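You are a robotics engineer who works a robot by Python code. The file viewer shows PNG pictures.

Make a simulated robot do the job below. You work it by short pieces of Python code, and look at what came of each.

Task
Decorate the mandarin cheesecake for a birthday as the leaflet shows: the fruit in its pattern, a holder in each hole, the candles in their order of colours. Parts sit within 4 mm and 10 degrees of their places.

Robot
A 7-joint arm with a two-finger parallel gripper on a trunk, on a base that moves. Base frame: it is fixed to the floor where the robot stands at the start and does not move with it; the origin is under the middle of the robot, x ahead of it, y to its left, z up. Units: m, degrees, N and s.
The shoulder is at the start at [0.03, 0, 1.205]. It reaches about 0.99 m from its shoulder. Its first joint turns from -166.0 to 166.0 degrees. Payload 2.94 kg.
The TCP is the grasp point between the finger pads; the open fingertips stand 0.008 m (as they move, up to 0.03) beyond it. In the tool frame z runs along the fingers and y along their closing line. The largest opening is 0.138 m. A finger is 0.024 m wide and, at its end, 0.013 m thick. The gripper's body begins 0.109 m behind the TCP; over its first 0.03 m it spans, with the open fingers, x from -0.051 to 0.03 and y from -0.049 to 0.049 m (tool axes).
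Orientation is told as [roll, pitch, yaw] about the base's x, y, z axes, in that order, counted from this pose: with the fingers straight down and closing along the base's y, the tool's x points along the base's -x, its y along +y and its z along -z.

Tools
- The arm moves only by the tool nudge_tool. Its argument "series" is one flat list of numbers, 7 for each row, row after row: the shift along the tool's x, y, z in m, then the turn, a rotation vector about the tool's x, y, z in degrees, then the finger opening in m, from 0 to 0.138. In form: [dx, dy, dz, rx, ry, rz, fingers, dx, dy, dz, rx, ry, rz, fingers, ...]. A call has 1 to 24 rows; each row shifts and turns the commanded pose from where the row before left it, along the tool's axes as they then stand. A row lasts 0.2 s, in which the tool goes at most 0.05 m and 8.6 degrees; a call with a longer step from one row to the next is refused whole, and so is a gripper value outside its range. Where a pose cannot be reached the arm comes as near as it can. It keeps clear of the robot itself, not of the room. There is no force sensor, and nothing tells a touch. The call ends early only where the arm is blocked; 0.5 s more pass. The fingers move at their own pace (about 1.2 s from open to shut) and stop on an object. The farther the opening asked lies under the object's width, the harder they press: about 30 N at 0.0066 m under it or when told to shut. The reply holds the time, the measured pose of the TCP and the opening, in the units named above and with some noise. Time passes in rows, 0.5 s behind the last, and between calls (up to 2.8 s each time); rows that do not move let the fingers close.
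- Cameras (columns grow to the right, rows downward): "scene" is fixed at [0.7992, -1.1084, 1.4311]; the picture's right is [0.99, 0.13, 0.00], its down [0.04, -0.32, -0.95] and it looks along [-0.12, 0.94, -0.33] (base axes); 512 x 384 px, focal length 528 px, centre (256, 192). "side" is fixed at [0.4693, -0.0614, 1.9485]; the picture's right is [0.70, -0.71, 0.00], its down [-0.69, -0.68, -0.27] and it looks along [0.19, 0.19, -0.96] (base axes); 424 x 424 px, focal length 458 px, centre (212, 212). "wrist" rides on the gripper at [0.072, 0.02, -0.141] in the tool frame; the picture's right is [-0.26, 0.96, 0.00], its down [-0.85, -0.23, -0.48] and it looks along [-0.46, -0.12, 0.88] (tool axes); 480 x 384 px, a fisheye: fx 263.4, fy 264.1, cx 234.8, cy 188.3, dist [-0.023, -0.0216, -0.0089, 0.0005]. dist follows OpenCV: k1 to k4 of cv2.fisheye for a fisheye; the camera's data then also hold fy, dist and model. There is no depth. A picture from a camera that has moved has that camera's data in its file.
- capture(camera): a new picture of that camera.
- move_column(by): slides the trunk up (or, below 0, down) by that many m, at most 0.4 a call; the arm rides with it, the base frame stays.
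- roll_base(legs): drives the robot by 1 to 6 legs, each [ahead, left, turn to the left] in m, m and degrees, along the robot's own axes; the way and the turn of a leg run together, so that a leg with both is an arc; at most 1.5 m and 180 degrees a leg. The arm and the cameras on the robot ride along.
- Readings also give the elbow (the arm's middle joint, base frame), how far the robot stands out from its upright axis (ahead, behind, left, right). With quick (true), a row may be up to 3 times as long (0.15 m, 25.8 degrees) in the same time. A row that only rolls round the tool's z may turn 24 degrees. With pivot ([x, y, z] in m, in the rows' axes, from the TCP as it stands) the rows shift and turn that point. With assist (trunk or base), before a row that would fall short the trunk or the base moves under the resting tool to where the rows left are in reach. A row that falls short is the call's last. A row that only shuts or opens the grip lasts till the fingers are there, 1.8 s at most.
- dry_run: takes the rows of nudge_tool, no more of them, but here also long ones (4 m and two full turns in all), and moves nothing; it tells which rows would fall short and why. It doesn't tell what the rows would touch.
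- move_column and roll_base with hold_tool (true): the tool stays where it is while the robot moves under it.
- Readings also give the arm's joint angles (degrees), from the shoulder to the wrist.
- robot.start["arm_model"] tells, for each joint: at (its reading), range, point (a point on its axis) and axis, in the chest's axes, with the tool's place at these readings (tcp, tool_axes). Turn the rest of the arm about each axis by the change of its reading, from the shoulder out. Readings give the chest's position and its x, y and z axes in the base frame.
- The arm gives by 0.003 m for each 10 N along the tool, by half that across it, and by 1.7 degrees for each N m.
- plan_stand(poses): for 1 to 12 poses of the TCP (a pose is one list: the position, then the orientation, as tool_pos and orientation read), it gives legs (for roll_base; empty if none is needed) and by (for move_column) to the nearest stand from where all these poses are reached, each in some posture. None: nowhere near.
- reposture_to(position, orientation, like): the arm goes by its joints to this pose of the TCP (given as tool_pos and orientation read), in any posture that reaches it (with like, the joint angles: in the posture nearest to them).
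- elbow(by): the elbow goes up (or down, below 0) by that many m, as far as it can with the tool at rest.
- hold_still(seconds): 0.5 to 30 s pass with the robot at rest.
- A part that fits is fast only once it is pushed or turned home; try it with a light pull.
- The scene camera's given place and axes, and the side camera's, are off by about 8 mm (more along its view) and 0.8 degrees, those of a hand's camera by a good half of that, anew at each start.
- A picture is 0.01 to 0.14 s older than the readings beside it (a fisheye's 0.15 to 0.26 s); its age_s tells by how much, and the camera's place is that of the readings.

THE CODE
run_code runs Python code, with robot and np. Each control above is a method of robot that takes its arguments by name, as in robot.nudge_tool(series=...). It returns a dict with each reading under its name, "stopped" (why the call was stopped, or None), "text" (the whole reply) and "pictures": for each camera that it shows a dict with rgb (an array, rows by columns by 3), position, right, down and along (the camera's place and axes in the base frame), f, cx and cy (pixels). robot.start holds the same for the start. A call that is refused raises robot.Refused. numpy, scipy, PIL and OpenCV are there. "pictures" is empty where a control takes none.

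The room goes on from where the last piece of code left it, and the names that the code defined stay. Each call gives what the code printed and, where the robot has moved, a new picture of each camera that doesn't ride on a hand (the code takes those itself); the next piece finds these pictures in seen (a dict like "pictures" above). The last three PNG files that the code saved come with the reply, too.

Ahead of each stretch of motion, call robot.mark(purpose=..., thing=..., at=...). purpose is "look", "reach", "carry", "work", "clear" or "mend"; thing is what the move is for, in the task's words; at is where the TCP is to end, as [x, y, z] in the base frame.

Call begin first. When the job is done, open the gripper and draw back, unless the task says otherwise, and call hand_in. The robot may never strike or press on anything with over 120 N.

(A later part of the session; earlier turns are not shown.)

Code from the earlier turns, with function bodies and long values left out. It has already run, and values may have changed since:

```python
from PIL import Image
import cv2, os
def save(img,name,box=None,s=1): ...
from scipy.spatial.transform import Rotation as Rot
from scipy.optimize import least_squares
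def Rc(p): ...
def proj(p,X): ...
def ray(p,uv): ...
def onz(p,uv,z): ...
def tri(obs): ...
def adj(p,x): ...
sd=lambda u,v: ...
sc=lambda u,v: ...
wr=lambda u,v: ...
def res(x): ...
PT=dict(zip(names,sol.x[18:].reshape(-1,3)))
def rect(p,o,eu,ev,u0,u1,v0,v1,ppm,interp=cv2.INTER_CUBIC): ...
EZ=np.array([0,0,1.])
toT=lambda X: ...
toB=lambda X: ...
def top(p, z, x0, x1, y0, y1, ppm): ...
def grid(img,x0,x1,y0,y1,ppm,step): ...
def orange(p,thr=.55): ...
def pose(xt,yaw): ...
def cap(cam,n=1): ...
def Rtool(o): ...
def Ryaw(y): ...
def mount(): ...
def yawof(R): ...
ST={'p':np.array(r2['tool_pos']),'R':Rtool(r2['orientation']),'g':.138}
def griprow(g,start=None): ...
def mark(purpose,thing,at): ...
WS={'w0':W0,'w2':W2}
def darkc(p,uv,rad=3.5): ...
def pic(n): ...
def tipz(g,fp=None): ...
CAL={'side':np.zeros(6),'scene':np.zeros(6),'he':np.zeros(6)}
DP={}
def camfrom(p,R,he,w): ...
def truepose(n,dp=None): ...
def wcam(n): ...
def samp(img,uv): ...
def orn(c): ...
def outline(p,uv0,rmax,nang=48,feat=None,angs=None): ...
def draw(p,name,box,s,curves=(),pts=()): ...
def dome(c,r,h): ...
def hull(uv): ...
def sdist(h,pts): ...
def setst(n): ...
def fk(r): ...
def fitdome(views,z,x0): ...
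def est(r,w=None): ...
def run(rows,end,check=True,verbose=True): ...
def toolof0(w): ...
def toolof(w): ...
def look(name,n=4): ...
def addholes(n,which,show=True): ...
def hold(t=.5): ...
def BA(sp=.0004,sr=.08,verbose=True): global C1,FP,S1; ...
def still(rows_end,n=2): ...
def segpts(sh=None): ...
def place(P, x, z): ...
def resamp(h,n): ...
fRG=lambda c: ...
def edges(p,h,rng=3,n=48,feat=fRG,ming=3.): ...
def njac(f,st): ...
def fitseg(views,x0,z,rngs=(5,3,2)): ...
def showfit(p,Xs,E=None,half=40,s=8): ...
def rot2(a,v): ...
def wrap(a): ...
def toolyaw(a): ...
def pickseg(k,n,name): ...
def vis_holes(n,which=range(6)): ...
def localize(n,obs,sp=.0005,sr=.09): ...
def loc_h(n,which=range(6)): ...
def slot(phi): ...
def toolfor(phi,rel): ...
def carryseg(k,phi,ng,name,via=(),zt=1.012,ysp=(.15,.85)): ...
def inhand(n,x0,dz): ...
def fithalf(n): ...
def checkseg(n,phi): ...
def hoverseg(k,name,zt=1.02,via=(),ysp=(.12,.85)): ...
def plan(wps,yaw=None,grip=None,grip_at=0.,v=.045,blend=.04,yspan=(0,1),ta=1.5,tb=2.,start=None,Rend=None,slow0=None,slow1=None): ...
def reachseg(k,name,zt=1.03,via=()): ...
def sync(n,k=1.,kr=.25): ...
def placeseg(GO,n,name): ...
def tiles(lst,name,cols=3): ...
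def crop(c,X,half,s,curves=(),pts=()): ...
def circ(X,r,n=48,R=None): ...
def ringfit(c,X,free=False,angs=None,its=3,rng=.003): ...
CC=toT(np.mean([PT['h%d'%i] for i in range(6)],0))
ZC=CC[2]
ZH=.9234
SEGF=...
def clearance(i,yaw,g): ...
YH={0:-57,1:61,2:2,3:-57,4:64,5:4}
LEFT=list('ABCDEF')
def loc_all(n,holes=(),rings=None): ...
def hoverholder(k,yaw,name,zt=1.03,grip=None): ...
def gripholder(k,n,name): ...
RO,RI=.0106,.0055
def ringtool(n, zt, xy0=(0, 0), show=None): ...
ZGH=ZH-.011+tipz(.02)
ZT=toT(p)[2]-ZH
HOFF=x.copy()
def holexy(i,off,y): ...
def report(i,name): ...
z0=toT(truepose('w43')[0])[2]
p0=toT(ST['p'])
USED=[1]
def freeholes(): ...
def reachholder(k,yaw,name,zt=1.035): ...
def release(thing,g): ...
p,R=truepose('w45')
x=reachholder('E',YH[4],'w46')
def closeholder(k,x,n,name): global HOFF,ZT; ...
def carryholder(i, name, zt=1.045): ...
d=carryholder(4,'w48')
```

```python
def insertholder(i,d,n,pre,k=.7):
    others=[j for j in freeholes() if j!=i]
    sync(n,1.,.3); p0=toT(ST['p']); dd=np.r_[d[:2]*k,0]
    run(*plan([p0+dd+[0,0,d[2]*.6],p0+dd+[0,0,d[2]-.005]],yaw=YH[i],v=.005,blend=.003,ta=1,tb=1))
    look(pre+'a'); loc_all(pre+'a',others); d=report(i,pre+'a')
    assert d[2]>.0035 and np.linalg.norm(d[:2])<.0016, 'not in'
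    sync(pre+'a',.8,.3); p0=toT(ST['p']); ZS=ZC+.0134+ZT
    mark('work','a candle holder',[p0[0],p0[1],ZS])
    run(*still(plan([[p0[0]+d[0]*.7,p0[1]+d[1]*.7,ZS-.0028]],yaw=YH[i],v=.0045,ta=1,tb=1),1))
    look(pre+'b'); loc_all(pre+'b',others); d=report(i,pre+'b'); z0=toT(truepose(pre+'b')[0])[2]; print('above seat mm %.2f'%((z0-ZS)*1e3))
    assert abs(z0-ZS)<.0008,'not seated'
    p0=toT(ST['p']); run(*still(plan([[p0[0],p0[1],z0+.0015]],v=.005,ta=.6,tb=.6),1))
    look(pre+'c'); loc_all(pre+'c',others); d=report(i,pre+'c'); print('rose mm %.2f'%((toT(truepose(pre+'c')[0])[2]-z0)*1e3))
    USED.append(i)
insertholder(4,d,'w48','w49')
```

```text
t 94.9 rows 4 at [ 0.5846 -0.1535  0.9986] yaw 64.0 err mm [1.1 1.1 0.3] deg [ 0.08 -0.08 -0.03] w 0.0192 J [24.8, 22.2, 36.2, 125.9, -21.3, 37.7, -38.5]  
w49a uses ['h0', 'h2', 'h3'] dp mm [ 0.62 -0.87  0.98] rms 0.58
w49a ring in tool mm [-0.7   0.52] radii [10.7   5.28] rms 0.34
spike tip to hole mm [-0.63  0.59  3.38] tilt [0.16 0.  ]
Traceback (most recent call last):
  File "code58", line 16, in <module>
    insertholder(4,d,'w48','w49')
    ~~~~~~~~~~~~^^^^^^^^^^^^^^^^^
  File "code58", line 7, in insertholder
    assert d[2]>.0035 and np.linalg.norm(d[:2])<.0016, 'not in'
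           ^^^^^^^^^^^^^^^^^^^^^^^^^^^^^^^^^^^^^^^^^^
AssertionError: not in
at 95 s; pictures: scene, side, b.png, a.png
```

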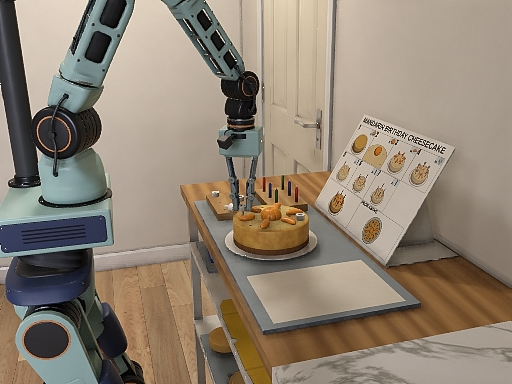

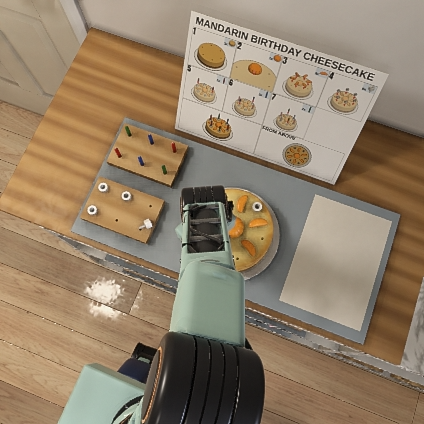

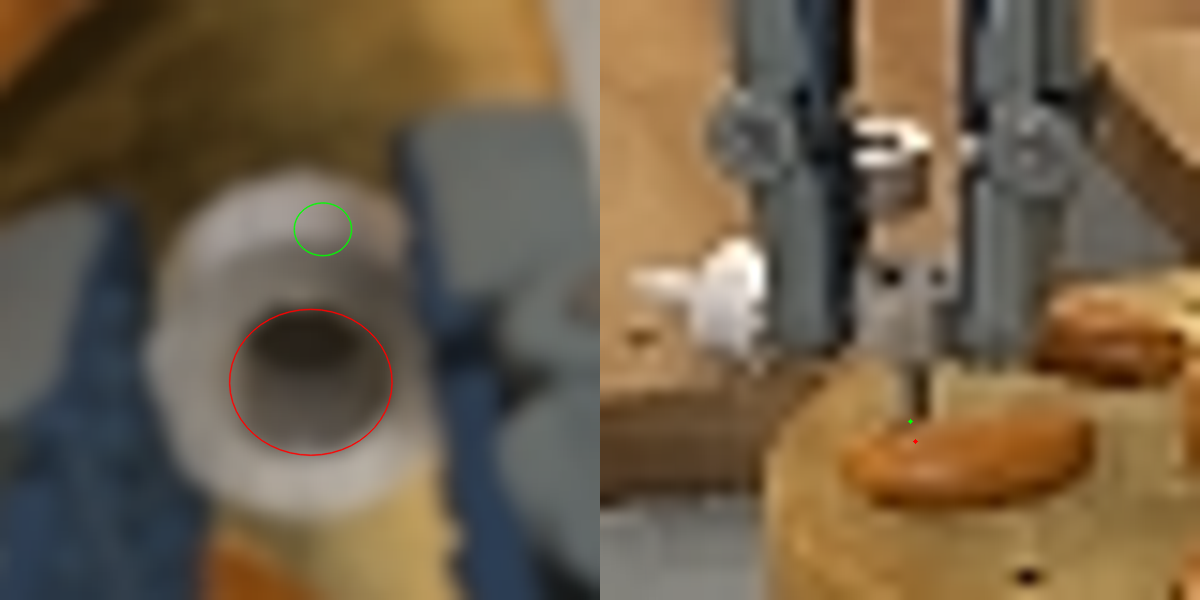

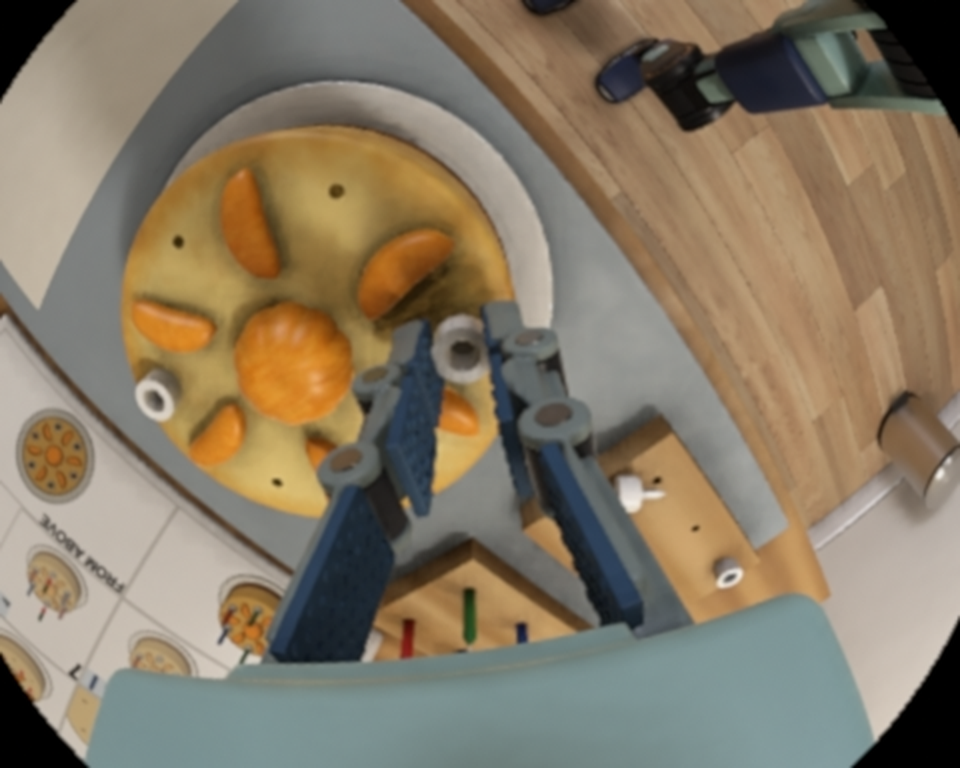

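```python
def pressholder(i,dxy,pre):
    others=[j for j in freeholes() if j!=i]; p0=toT(ST['p']); ZS=ZC+.0134+ZT
    mark('work','a candle holder',[p0[0],p0[1],ZS])
    run(*still(plan([[p0[0]+dxy[0],p0[1]+dxy[1],ZS-.0028]],yaw=YH[i],v=.0045,ta=1,tb=1),1))
    look(pre+'b'); loc_all(pre+'b',others); d=report(i,pre+'b'); z0=toT(truepose(pre+'b')[0])[2]; print('above seat mm %.2f'%((z0-ZS)*1e3))
    assert abs(z0-ZS)<.0009,'not seated'
    p0=toT(ST['p']); run(*still(plan([[p0[0],p0[1],z0+.0015]],v=.005,ta=.6,tb=.6),1))
    look(pre+'c'); loc_all(pre+'c',others); d=report(i,pre+'c'); print('rose mm %.2f'%((toT(truepose(pre+'c')[0])[2]-z0)*1e3))
    USED.append(i)
def insertholder(i,d,n,pre,k=.7):
    others=[j for j in freeholes() if j!=i]
    sync(n,1.,.3); p0=toT(ST['p']); dd=np.r_[d[:2]*k,0]
    run(*still(plan([p0+dd+[0,0,d[2]*.6],p0+dd+[0,0,d[2]-.005]],yaw=YH[i],v=.005,blend=.003,ta=1,tb=1),1))
    look(pre+'a'); loc_all(pre+'a',others); d=report(i,pre+'a')
    assert d[2]>.0033 and np.linalg.norm(d[:2])<.0016, 'not in'
    sync(pre+'a',.8,.3); pressholder(i,d[:2]*.7,pre)
ST['p']=ST['p']+toB([.0011,.0007,.0003])
pressholder(4,[-.0006,-.0002],'w49')
```

```text
t 96.1 rows 6 at [ 0.5844 -0.1542  0.9857] yaw 63.9 err mm [ 0.3 -0.1  1.8] deg [-0.02 -0.05 -0.07] w 0.0192 J [23.3, 23.9, 34.7, 126.2, -23.2, 36.0, -36.7]  
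w49b uses ['h0', 'h2', 'h3'] dp mm [-0.2  -0.28  0.22] rms 0.26
w49b ring in tool mm [-0.66  0.49] radii [10.61  5.27] rms 0.34
spike tip to hole mm [-0.17  0.31 16.81] tilt [ 0.15 -0.08]
above seat mm -0.28
t 96.8 rows 3 at [ 0.584  -0.1545  0.9857] yaw 63.9 err mm [ 0.  -0.3 -2.2] deg [ 0.19 -0.03 -0.07] w 0.0192 J [23.7, 23.7, 34.9, 126.4, -22.8, 35.9, -37.2]  
w49c uses ['h0', 'h2', 'h3'] dp mm [0.11 0.15 0.47] rms 0.41
w49c ring in tool mm [-0.67  0.54] radii [10.6   5.28] rms 0.33
spike tip to hole mm [-0.21  0.28 16.85] tilt [0.12 0.13]
rose mm -0.04
at 97 s; pictures: scene, side, b.png, a.png
```

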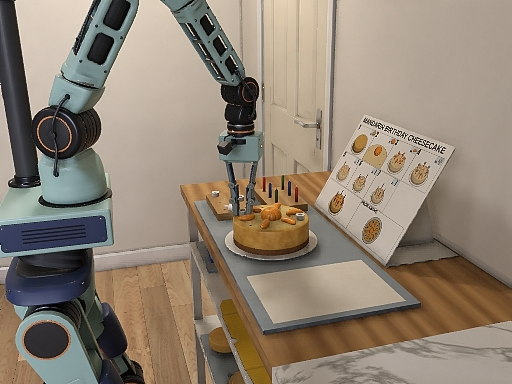

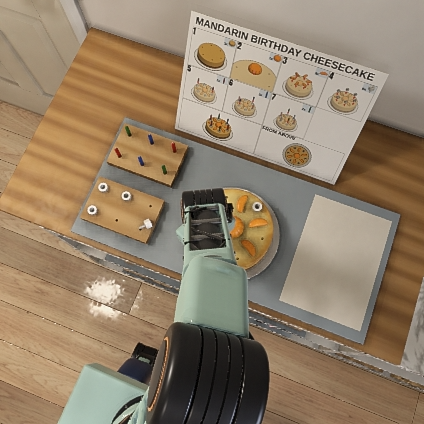

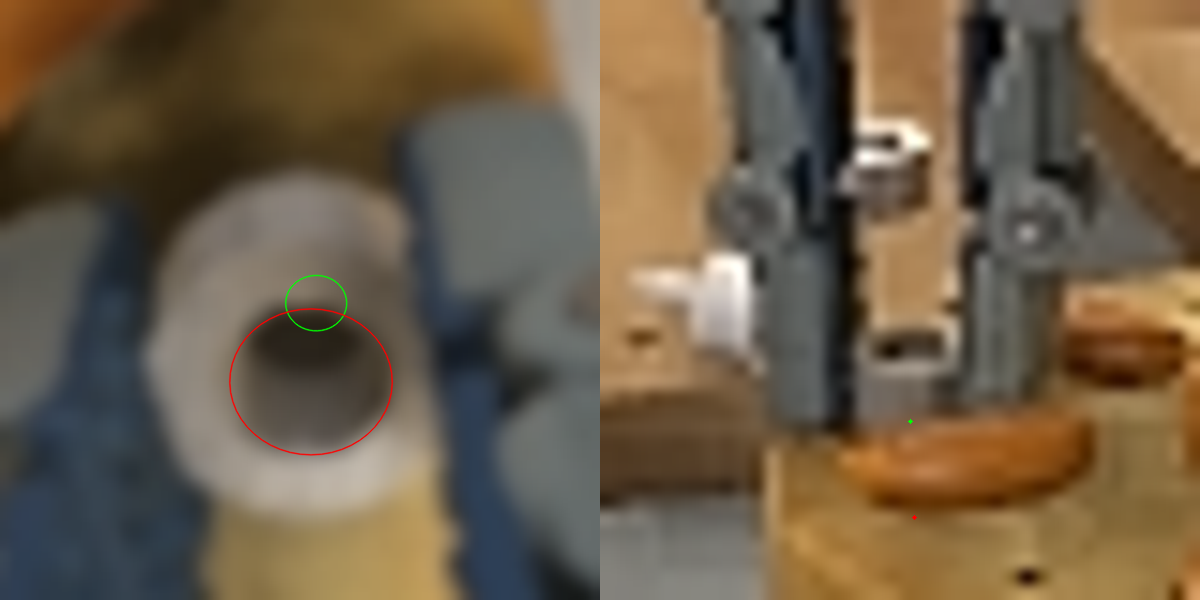

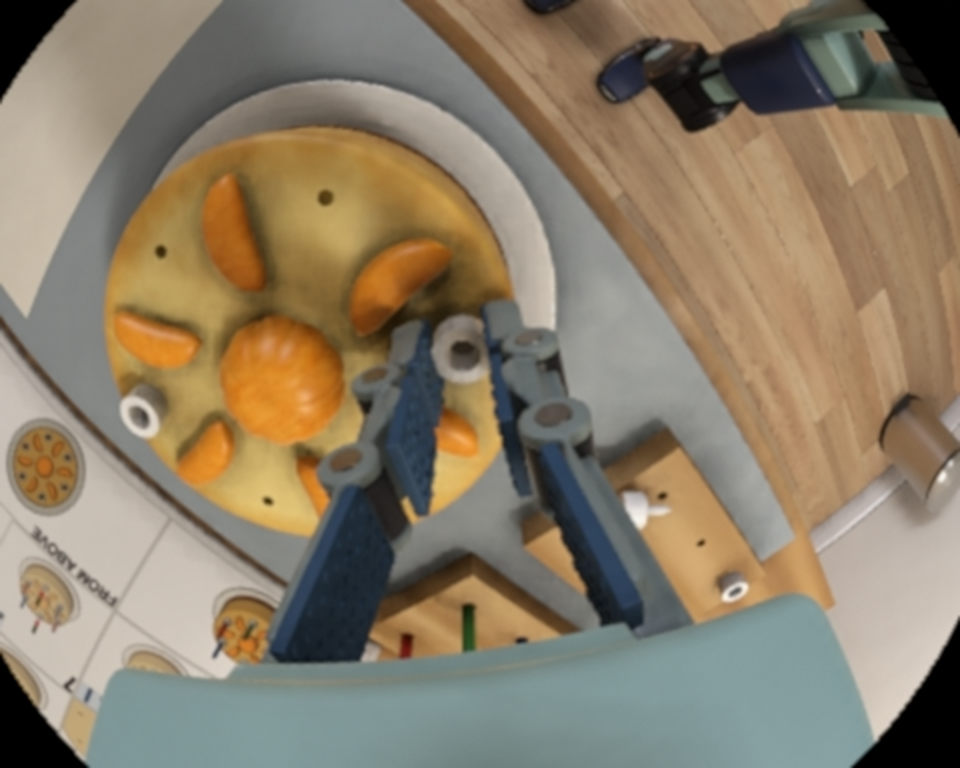

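```python
def letgo(name):
    release('a candle holder',.027); look(name); loc_all(name,freeholes()); sync(name,.4,.3)
letgo('w50'); x=reachholder('B',YH[2],'w51')
```

```text
t 97.4 rows 1 at [ 0.5843 -0.1546  0.9858] yaw 63.9 err mm [ 0.2 -0.4 -2.1] deg [ 0.22 -0.07 -0.07] w 0.0269 J [23.7, 23.7, 34.9, 126.4, -22.8, 35.8, -37.2]  
w50 uses ['h0', 'h2', 'h3'] dp mm [-0.2  -0.27  0.48] rms 0.44
t 100.5 rows 15 at [0.6335 0.0722 0.9413] yaw 2.0 err mm [-0.8  1.  -1.1] deg [-0.04  0.04 -0.03] w 0.0311 J [-17.5, 41.0, 20.4, 101.4, -20.2, 41.3, 45.7]  
w51 uses ['h5', 'A', 'D'] dp mm [-0.94 -0.91  1.27] rms 0.73
w51 ring in tool mm [-2.16  0.13] radii [10.43  5.39] rms 0.32
grip depth mm 10.012431073447479
at 101 s; pictures: scene, side, b.png, a.png
```

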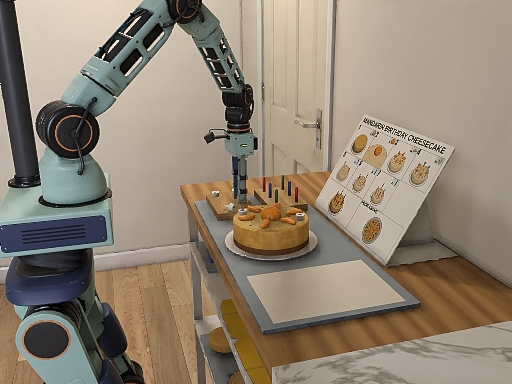

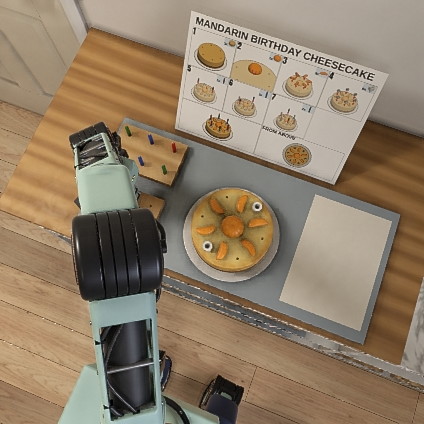

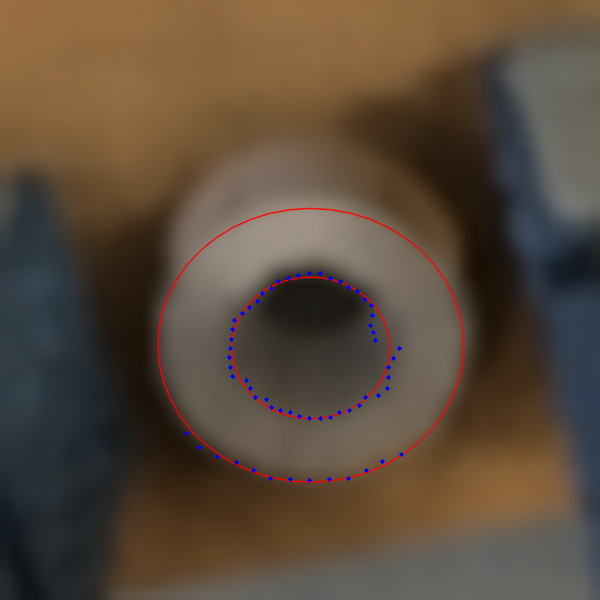

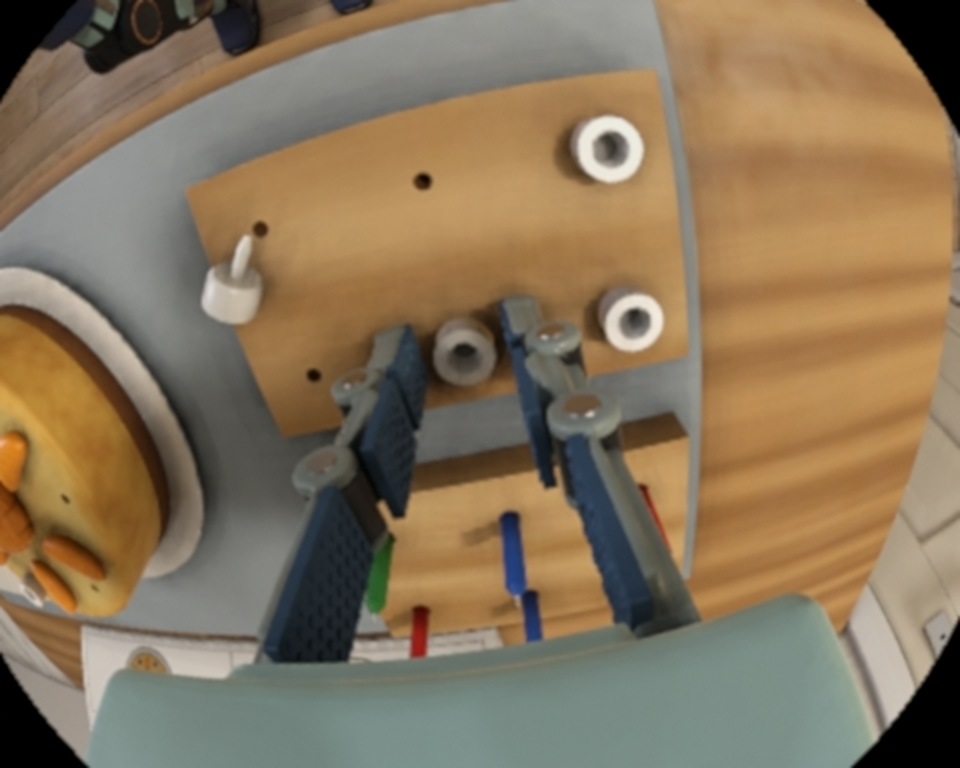

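```python
DP['w51']=DP['w51']*.3
closeholder('B',x,'w51','w52'); d=carryholder(2,'w53')
```

```text
t 101.6 rows 1 at [0.6332 0.0714 0.9419] yaw 2.0 err mm [-0.2 -0.1 -0.2] deg [-0.03  0.02  0.  ] w 0.0191 J [-17.5, 40.9, 20.4, 101.5, -20.2, 41.3, 45.7]  
w52 uses ['h5', 'A', 'D'] dp mm [-0.12 -0.01  0.14] rms 0.24
w52 ring in tool mm [-1.76  0.41] radii [10.3   5.24] rms 0.47
ZT 0.019026913241118493
t 106.1 rows 22 at [ 0.645  -0.2592  1.0091] yaw 2.1 err mm [ 1.2  0.7 -1.4] deg [-0.12  0.2   0.06] w 0.0191 J [22.4, 25.9, 18.1, 112.9, -11.7, 43.1, -0.4]  
w53 uses ['h0', 'h3', 'h5'] dp mm [-0.36  0.81  0.53] rms 0.42
w53 ring in tool mm [-1.81  0.31] radii [11.05  5.26] rms 0.40
spike tip to hole mm [-0.72 -1.27 -6.15] tilt [-0.18 -0.11]
at 106 s; pictures: scene, side, b.png, a.png
```

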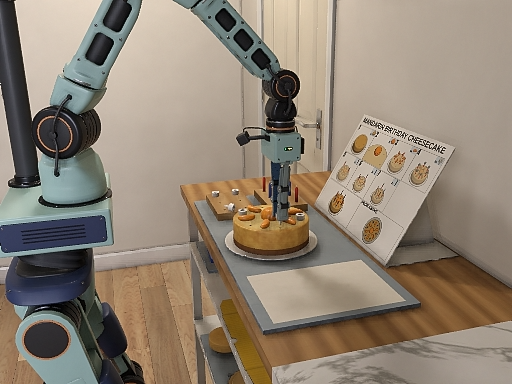

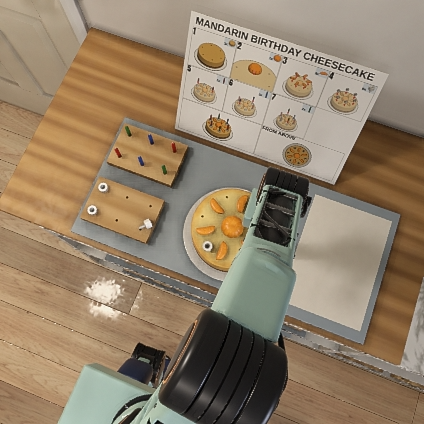

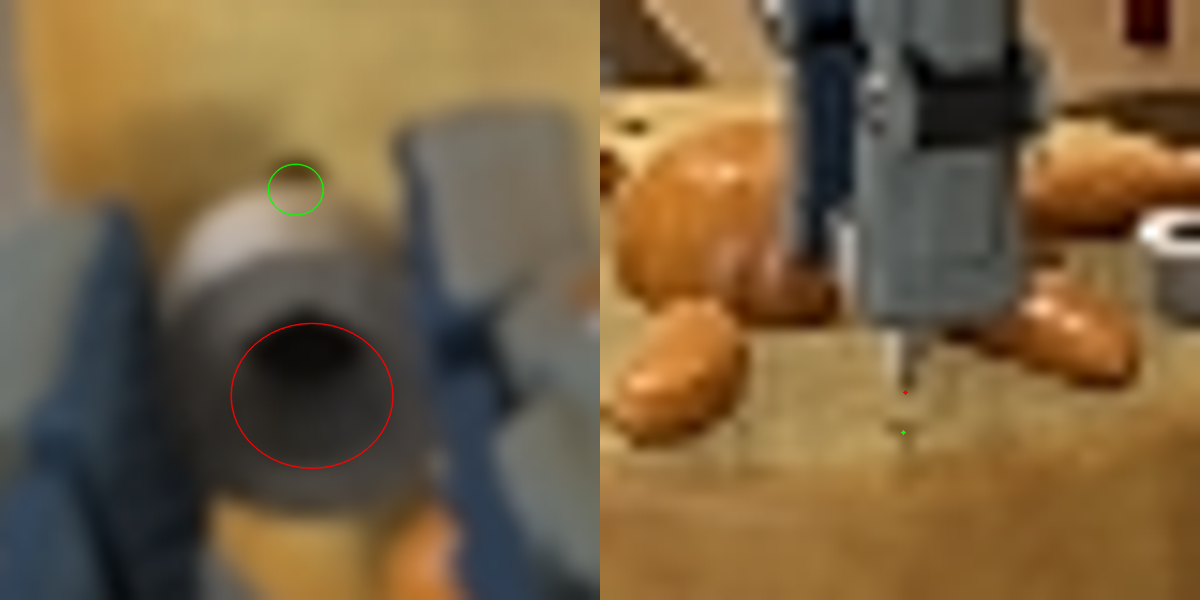

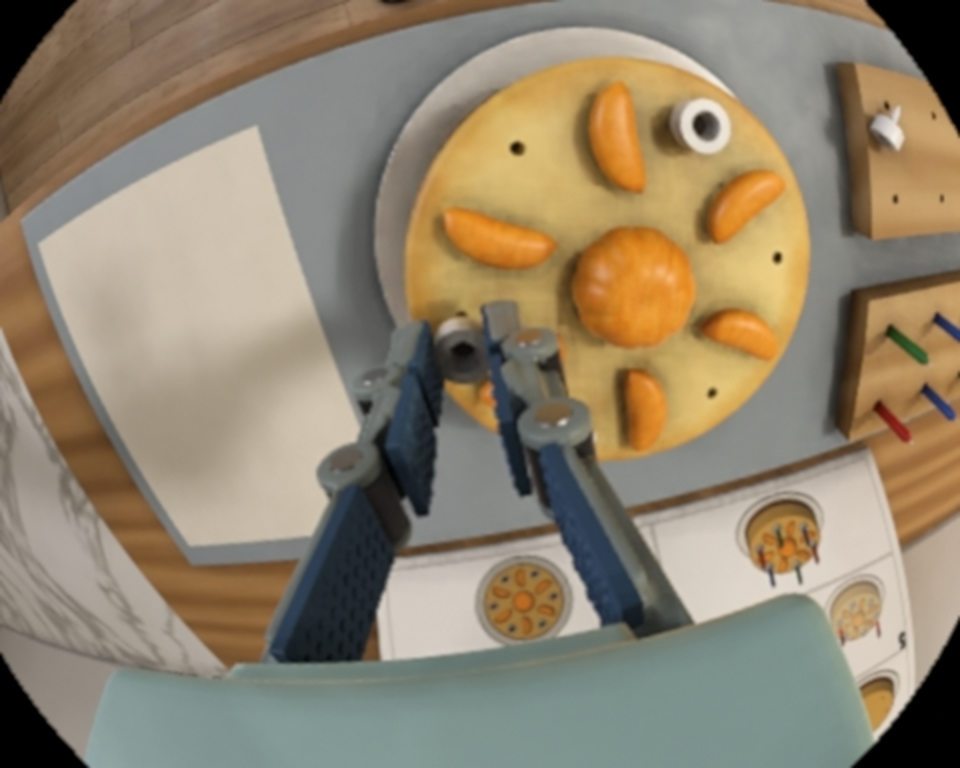

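```python
insertholder(2,np.array([-.0009,-.0010,d[2]]),'w53','w54',k=1.)
```

```text
t 107.2 rows 5 at [ 0.6445 -0.2597  0.9982] yaw 2.1 err mm [ 0.9 -0.3 -0.3] deg [-0.19  0.18  0.05] w 0.0191 J [22.1, 26.9, 17.7, 113.6, -12.3, 41.4, 0.1]  
w54a uses ['h0', 'h3', 'h5'] dp mm [-0.17  0.29  0.61] rms 0.49
w54a ring in tool mm [-1.82  0.44] radii [11.05  5.38] rms 0.43
spike tip to hole mm [ 0.3  -0.19  4.52] tilt [-0.17 -0.18]
t 108.5 rows 6 at [ 0.6442 -0.2602  0.9859] yaw 2.0 err mm [ 0.4 -0.5  1.8] deg [ 0.19 -0.02  0.01] w 0.0191 J [22.1, 28.4, 17.3, 113.8, -12.5, 39.7, 0.0]  
w54b uses ['h0', 'h3', 'h5'] dp mm [ 0.02  0.36 -0.15] rms 0.21
w54b ring in tool mm [-1.8   0.68] radii [10.58  5.18] rms 0.44
spike tip to hole mm [-0.21 -0.31 17.53] tilt [-0.03  0.1 ]
above seat mm -0.90
Traceback (most recent call last):
  File "code62", line 2, in <module>
    insertholder(2,np.array([-.0009,-.0010,d[2]]),'w53','w54',k=1.)
    ~~~~~~~~~~~~^^^^^^^^^^^^^^^^^^^^^^^^^^^^^^^^^^^^^^^^^^^^^^^^^^^
  File "code59", line 17, in insertholder
    sync(pre+'a',.8,.3); pressholder(i,d[:2]*.7,pre)
                         ~~~~~~~~~~~^^^^^^^^^^^^^^^^
  File "code59", line 7, in pressholder
    assert abs(z0-ZS)<.0009,'not seated'
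           ^^^^^^^^^^^^^^^^
AssertionError: not seated
at 109 s; pictures: scene, side, b.png, a.png
```

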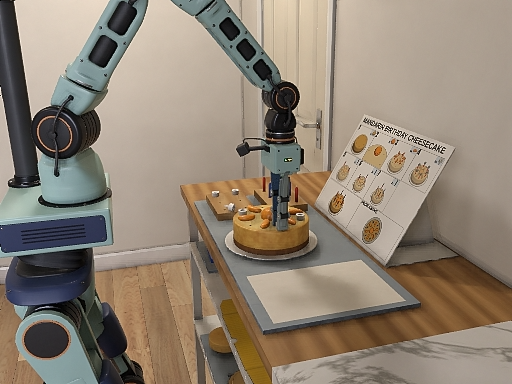

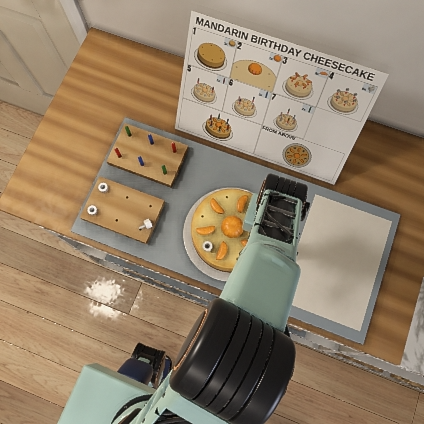

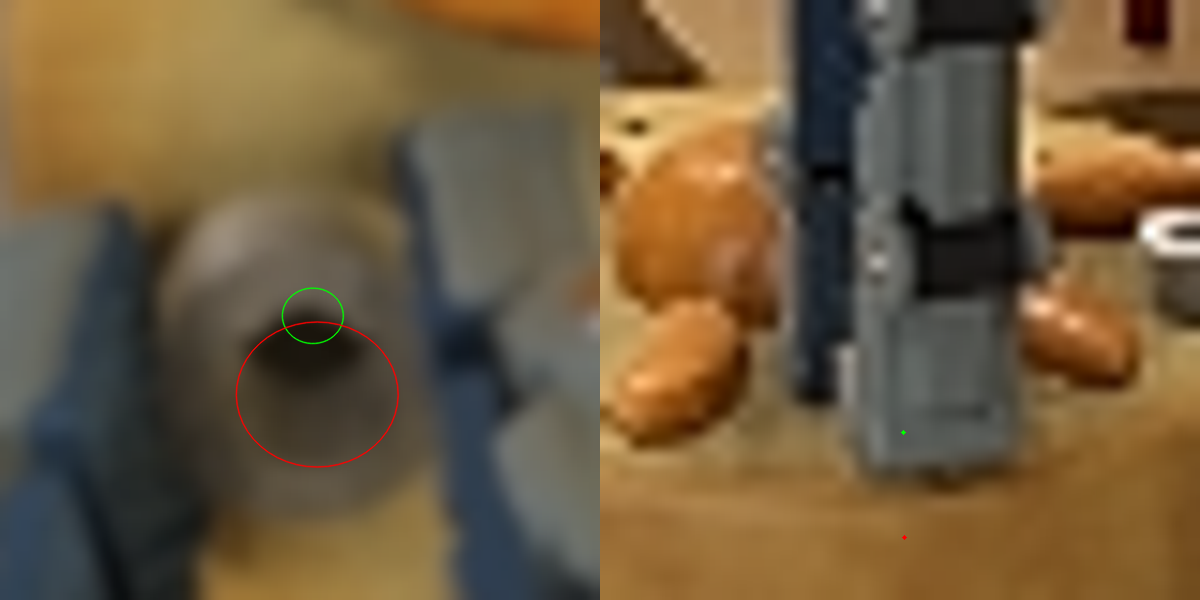

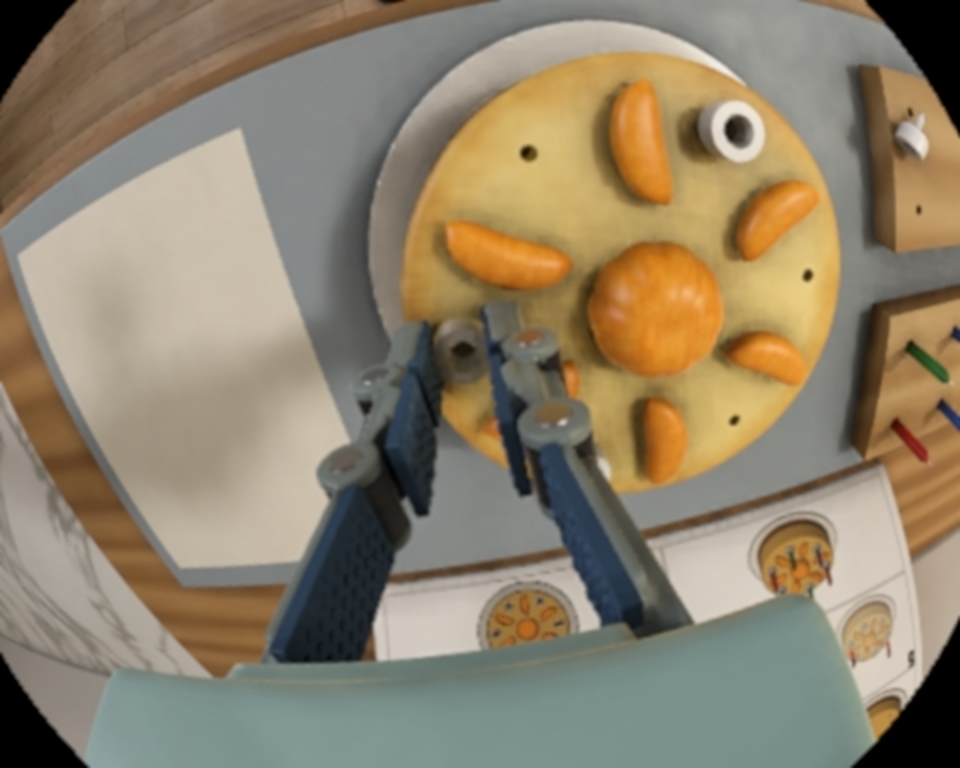

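```python
def pullholder(i,pre):
    others=[j for j in freeholes() if j!=i]; z0=toT(truepose(pre+'b')[0])[2]
    p0=toT(ST['p']); run(*still(plan([[p0[0],p0[1],z0+.0015]],v=.005,ta=.6,tb=.6),1))
    look(pre+'c'); loc_all(pre+'c',others); d=report(i,pre+'c'); rose=(toT(truepose(pre+'c')[0])[2]-z0)*1e3; print('rose mm %.2f'%rose)
    USED.append(i); return rose
def pressholder(i,dxy,pre):
    others=[j for j in freeholes() if j!=i]; p0=toT(ST['p']); ZS=ZC+.0131+ZT
    mark('work','a candle holder',[p0[0],p0[1],ZS])
    run(*still(plan([[p0[0]+dxy[0],p0[1]+dxy[1],ZS-.0028]],yaw=YH[i],v=.0045,ta=1,tb=1),1))
    look(pre+'b'); loc_all(pre+'b',others); d=report(i,pre+'b'); z0=toT(truepose(pre+'b')[0])[2]; print('above seat mm %.2f'%((z0-ZS)*1e3))
    assert -.0014<z0-ZS<.001,'not seated'
    return pullholder(i,pre)
pullholder(2,'w54')
```

```text
t 109.2 rows 3 at [ 0.6446 -0.2603  0.9864] yaw 2.0 err mm [ 0.8 -0.6 -1.1] deg [0.05 0.02 0.01] w 0.0191 J [21.9, 28.2, 17.2, 113.8, -12.6, 39.8, 0.2]  
w54c uses ['h0', 'h3', 'h5'] dp mm [ 0.21  0.21 -0.15] rms 0.23
w54c ring in tool mm [-1.69  0.86] radii [10.51  5.3 ] rms 0.52
spike tip to hole mm [-0.01 -0.4  17.12] tilt [-0.05 -0.01]
rose mm 0.41
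at 109 s; pictures: scene, side, b.png, a.png
```

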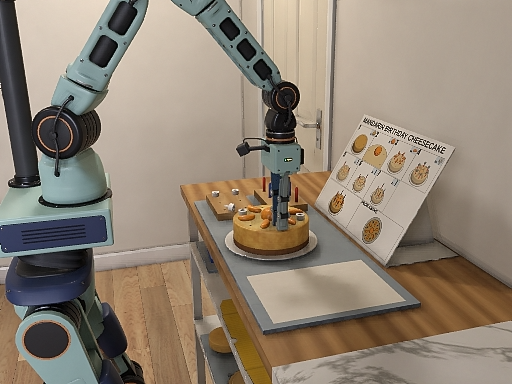

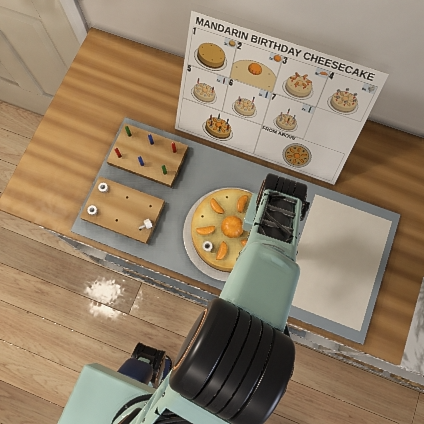

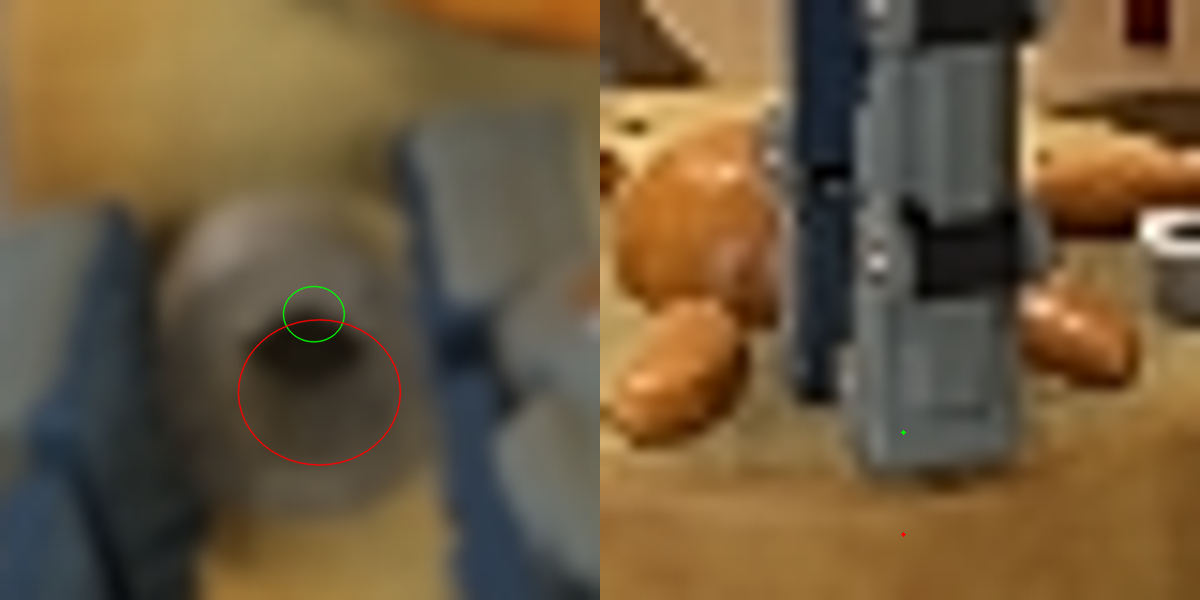

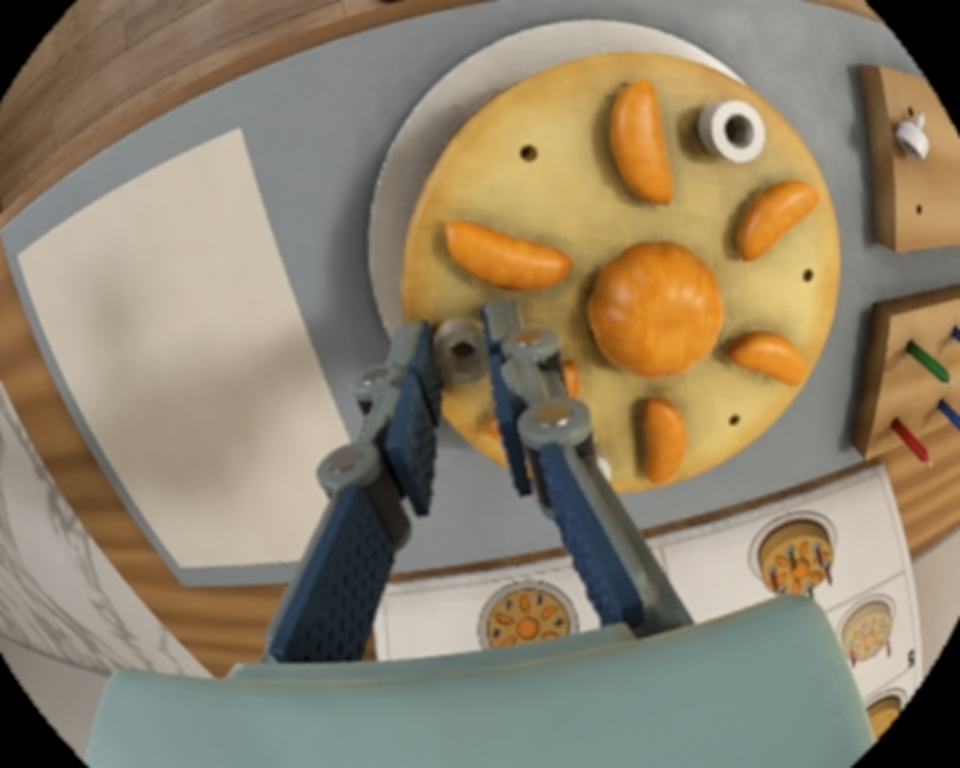

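```python
def relmove(n0,n1):
    # camera shift between two close pictures, from textured points on and around the cake
    c=wcam(n0); a=np.clip(WS[n0]['rgb'].mean(2),0,255).astype(np.uint8); b=np.clip(WS[n1]['rgb'].mean(2),0,255).astype(np.uint8)
    X=[PT['h%d'%i]+EZ*(.0134 if i in USED else 0) for i in range(6)]+[toB([x[0],x[1],ZC+.007]) for x in SEGF.values()]+[toB([CC[0],CC[1],ZC+.015])]+[PT[k] for k in('p0','p1','p2','p3','l0','l1')]
    X=np.array(X); uv=proj(c,X); ok=(uv[:,0]>15)&(uv[:,0]<465)&(uv[:,1]>15)&(uv[:,1]<290)&~((uv[:,0]>150)&(uv[:,0]<310)&(uv[:,1]>135))
    X=X[ok]; uv=uv[ok].astype(np.float32)
    q,st,_=cv2.calcOpticalFlowPyrLK(a,b,uv-.5,None,winSize=(25,25),maxLevel=1,criteria=(3,50,1e-4)); dq=q-(uv-.5)
    p,R=truepose(n0)
    f=lambda x:np.r_[(proj(camfrom(p+x[:3],Rot.from_rotvec(x[3:]).as_matrix()@R,CAL['he'],WS[n0]),X)-uv-dq).ravel()/.04,x[3:]/.002]
    s=least_squares(f,np.zeros(6),x_scale=.001,loss='soft_l1'); print(n0,n1,len(X),'shift mm',(toT(s.x[:3])*1e3).round(2),'deg',np.degrees(s.x[3:]).round(2),'max px %.2f'%np.abs(dq).max()); return toT(s.x[:3])*1e3
relmove('w43','w44'); relmove('w49b','w49c'); relmove('w54b','w54c')
```

```text
w43 w44 12 shift mm [ 0.32  0.05 -0.09] deg [ 0.01 -0.01 -0.08] max px 1.54
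w49b w49c 8 shift mm [ 0.03 -0.32 -0.88] deg [ 0.35 -0.2   0.12] max px 1.02
w54b w54c 13 shift mm [-0.05 -0.01  0.02] deg [-0.01 -0.12 -0.03] max px 0.30
at 109 s; pictures: none, as the robot has not moved
```

```python
letgo('w55'); x=reachholder('D',YH[5],'w56')
```

```text
t 109.8 rows 1 at [ 0.6445 -0.2608  0.9864] yaw 2.0 err mm [ 0.7 -1.1 -1.1] deg [ 0.06  0.02 -0.04] w 0.0269 J [22.0, 28.2, 17.2, 113.8, -12.6, 39.8, 0.2]  
w55 uses ['h0', 'h3', 'h5'] dp mm [0.17 0.4  0.02] rms 0.20
t 113.5 rows 18 at [0.5738 0.1314 0.9425] yaw 3.8 err mm [-0.3  0.5  0.1] deg [ 0.14  0.29 -0.19] w 0.031 J [-25.1, 40.0, 22.6, 104.1, -22.0, 40.4, 55.2]  
w56 uses ['A', 'D'] dp mm [-0.15 -0.41  0.26] rms 0.68
w56 ring in tool mm [-1.39 -0.43] radii [10.32  5.42] rms 0.27
grip depth mm 9.795355241393597
at 114 s; pictures: scene, side, b.png, a.png
```

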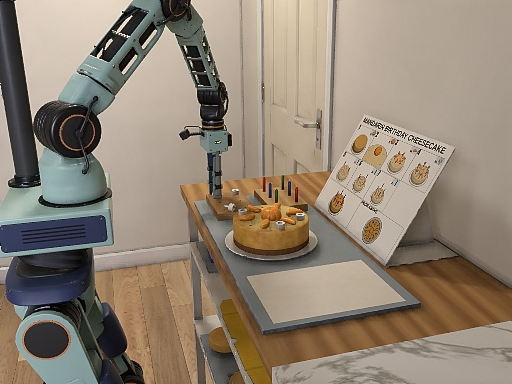

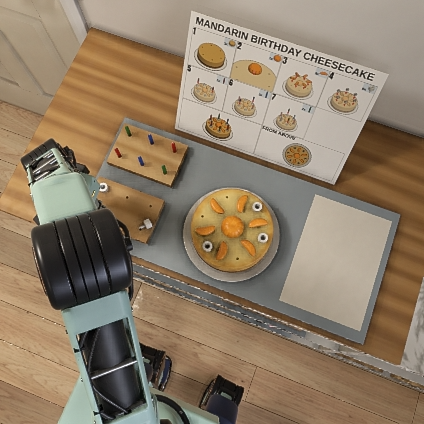

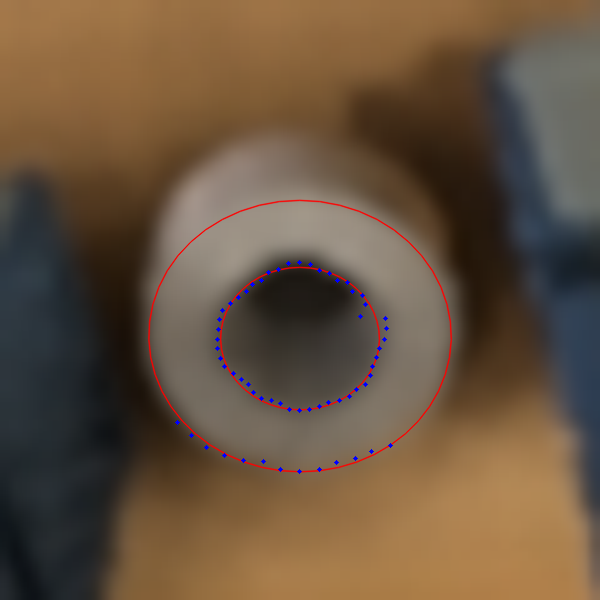

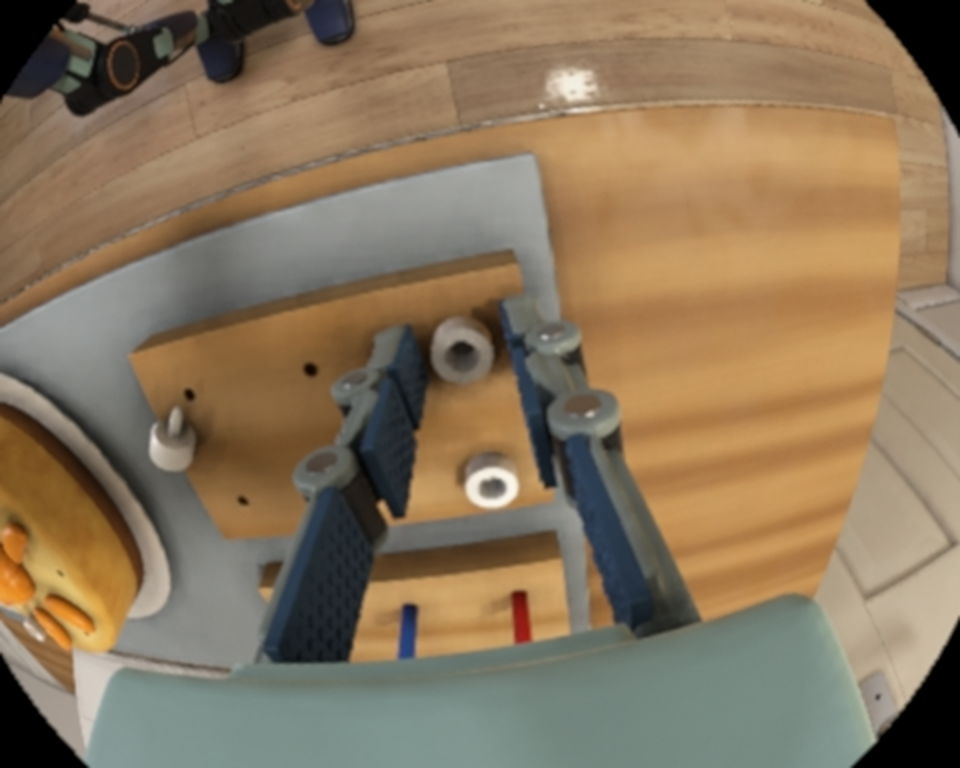

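```python
for i in range(6): PT['r%d'%i]=PT['h%d'%i]+EZ*.0134
FILLED=[]
def loc_all(n,holes=(),rings=None):
    c=wcam(n); obs=[('h%d'%i,q,.3) for i,q in vis_holes(n,holes)]; p,R=truepose(n)
    for k in (LEFT+['r%d'%i for i in USED if i not in FILLED] if rings is None else rings):
        uv=proj(c,PT[k])[0]
        if not(16<uv[0]<464 and 16<uv[1]<318) or np.linalg.norm((PT[k]-p)[:2])<.02: continue
        q=ringfit(c,PT[k],True)
        if q and q[3]<.4 and q[4]>=76 and abs(q[1]-RO)<.0007 and abs(q[2]-RI)<.0009: obs.append((k,proj(c,q[0])[0],.35))
    localize(n,obs)
for n in ['w48','w49c','w53','w55']:
    c=wcam(n)
    for k in (['r1'] if n<'w5' else ['r4']): q=ringfit(c,PT[k],True); print(n,k,(toT(q[0]-PT[k])*1e3).round(2),np.round(q[1:4],4))
closeholder('D',x,'w56','w57'); d=carryholder(5,'w58')
```

```text
w48 r1 [-0.39 -0.42  0.  ] [0.0106 0.0055 0.2358]
w49c r1 [-0.49 -0.59  0.  ] [0.0106 0.0057 0.2237]
w53 r4 [ 0.45 -0.69  0.  ] [0.0106 0.0056 0.1522]
w55 r4 [ 0.39 -0.54  0.  ] [0.0105 0.0057 0.1293]
t 114.7 rows 2 at [0.5734 0.1315 0.9428] yaw 3.9 err mm [-0.2  1.  -0.1] deg [ 0.13  0.17 -0.04] w 0.0192 J [-25.1, 39.8, 22.6, 104.3, -22.0, 40.3, 55.1]  
w57 uses ['A'] dp mm [-0.26 -0.03 -0.22] rms 0.27
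w57 ring in tool mm [-2.99  0.59] radii [10.6  5.4] rms 0.46
ZT 0.01936818169667165
t 119.1 rows 20 at [ 0.6433 -0.1187  1.0096] yaw 4.2 err mm [ 1.2 -0.2 -1.3] deg [ 0.01 -0.05  0.19] w 0.0192 J [7.7, 26.1, 22.3, 113.1, -14.1, 43.3, 17.7]  
w58 uses ['h3', 'A', 'r1', 'r4', 'r2'] dp mm [-0.53  0.53  0.13] rms 0.69
w58 ring in tool mm [-3.08  0.31] radii [11.37  5.39] rms 0.45
spike tip to hole mm [-0.21  0.3  -6.28] tilt [ 0.02 -0.08]
at 119 s; pictures: scene, side, b.png, a.png
```

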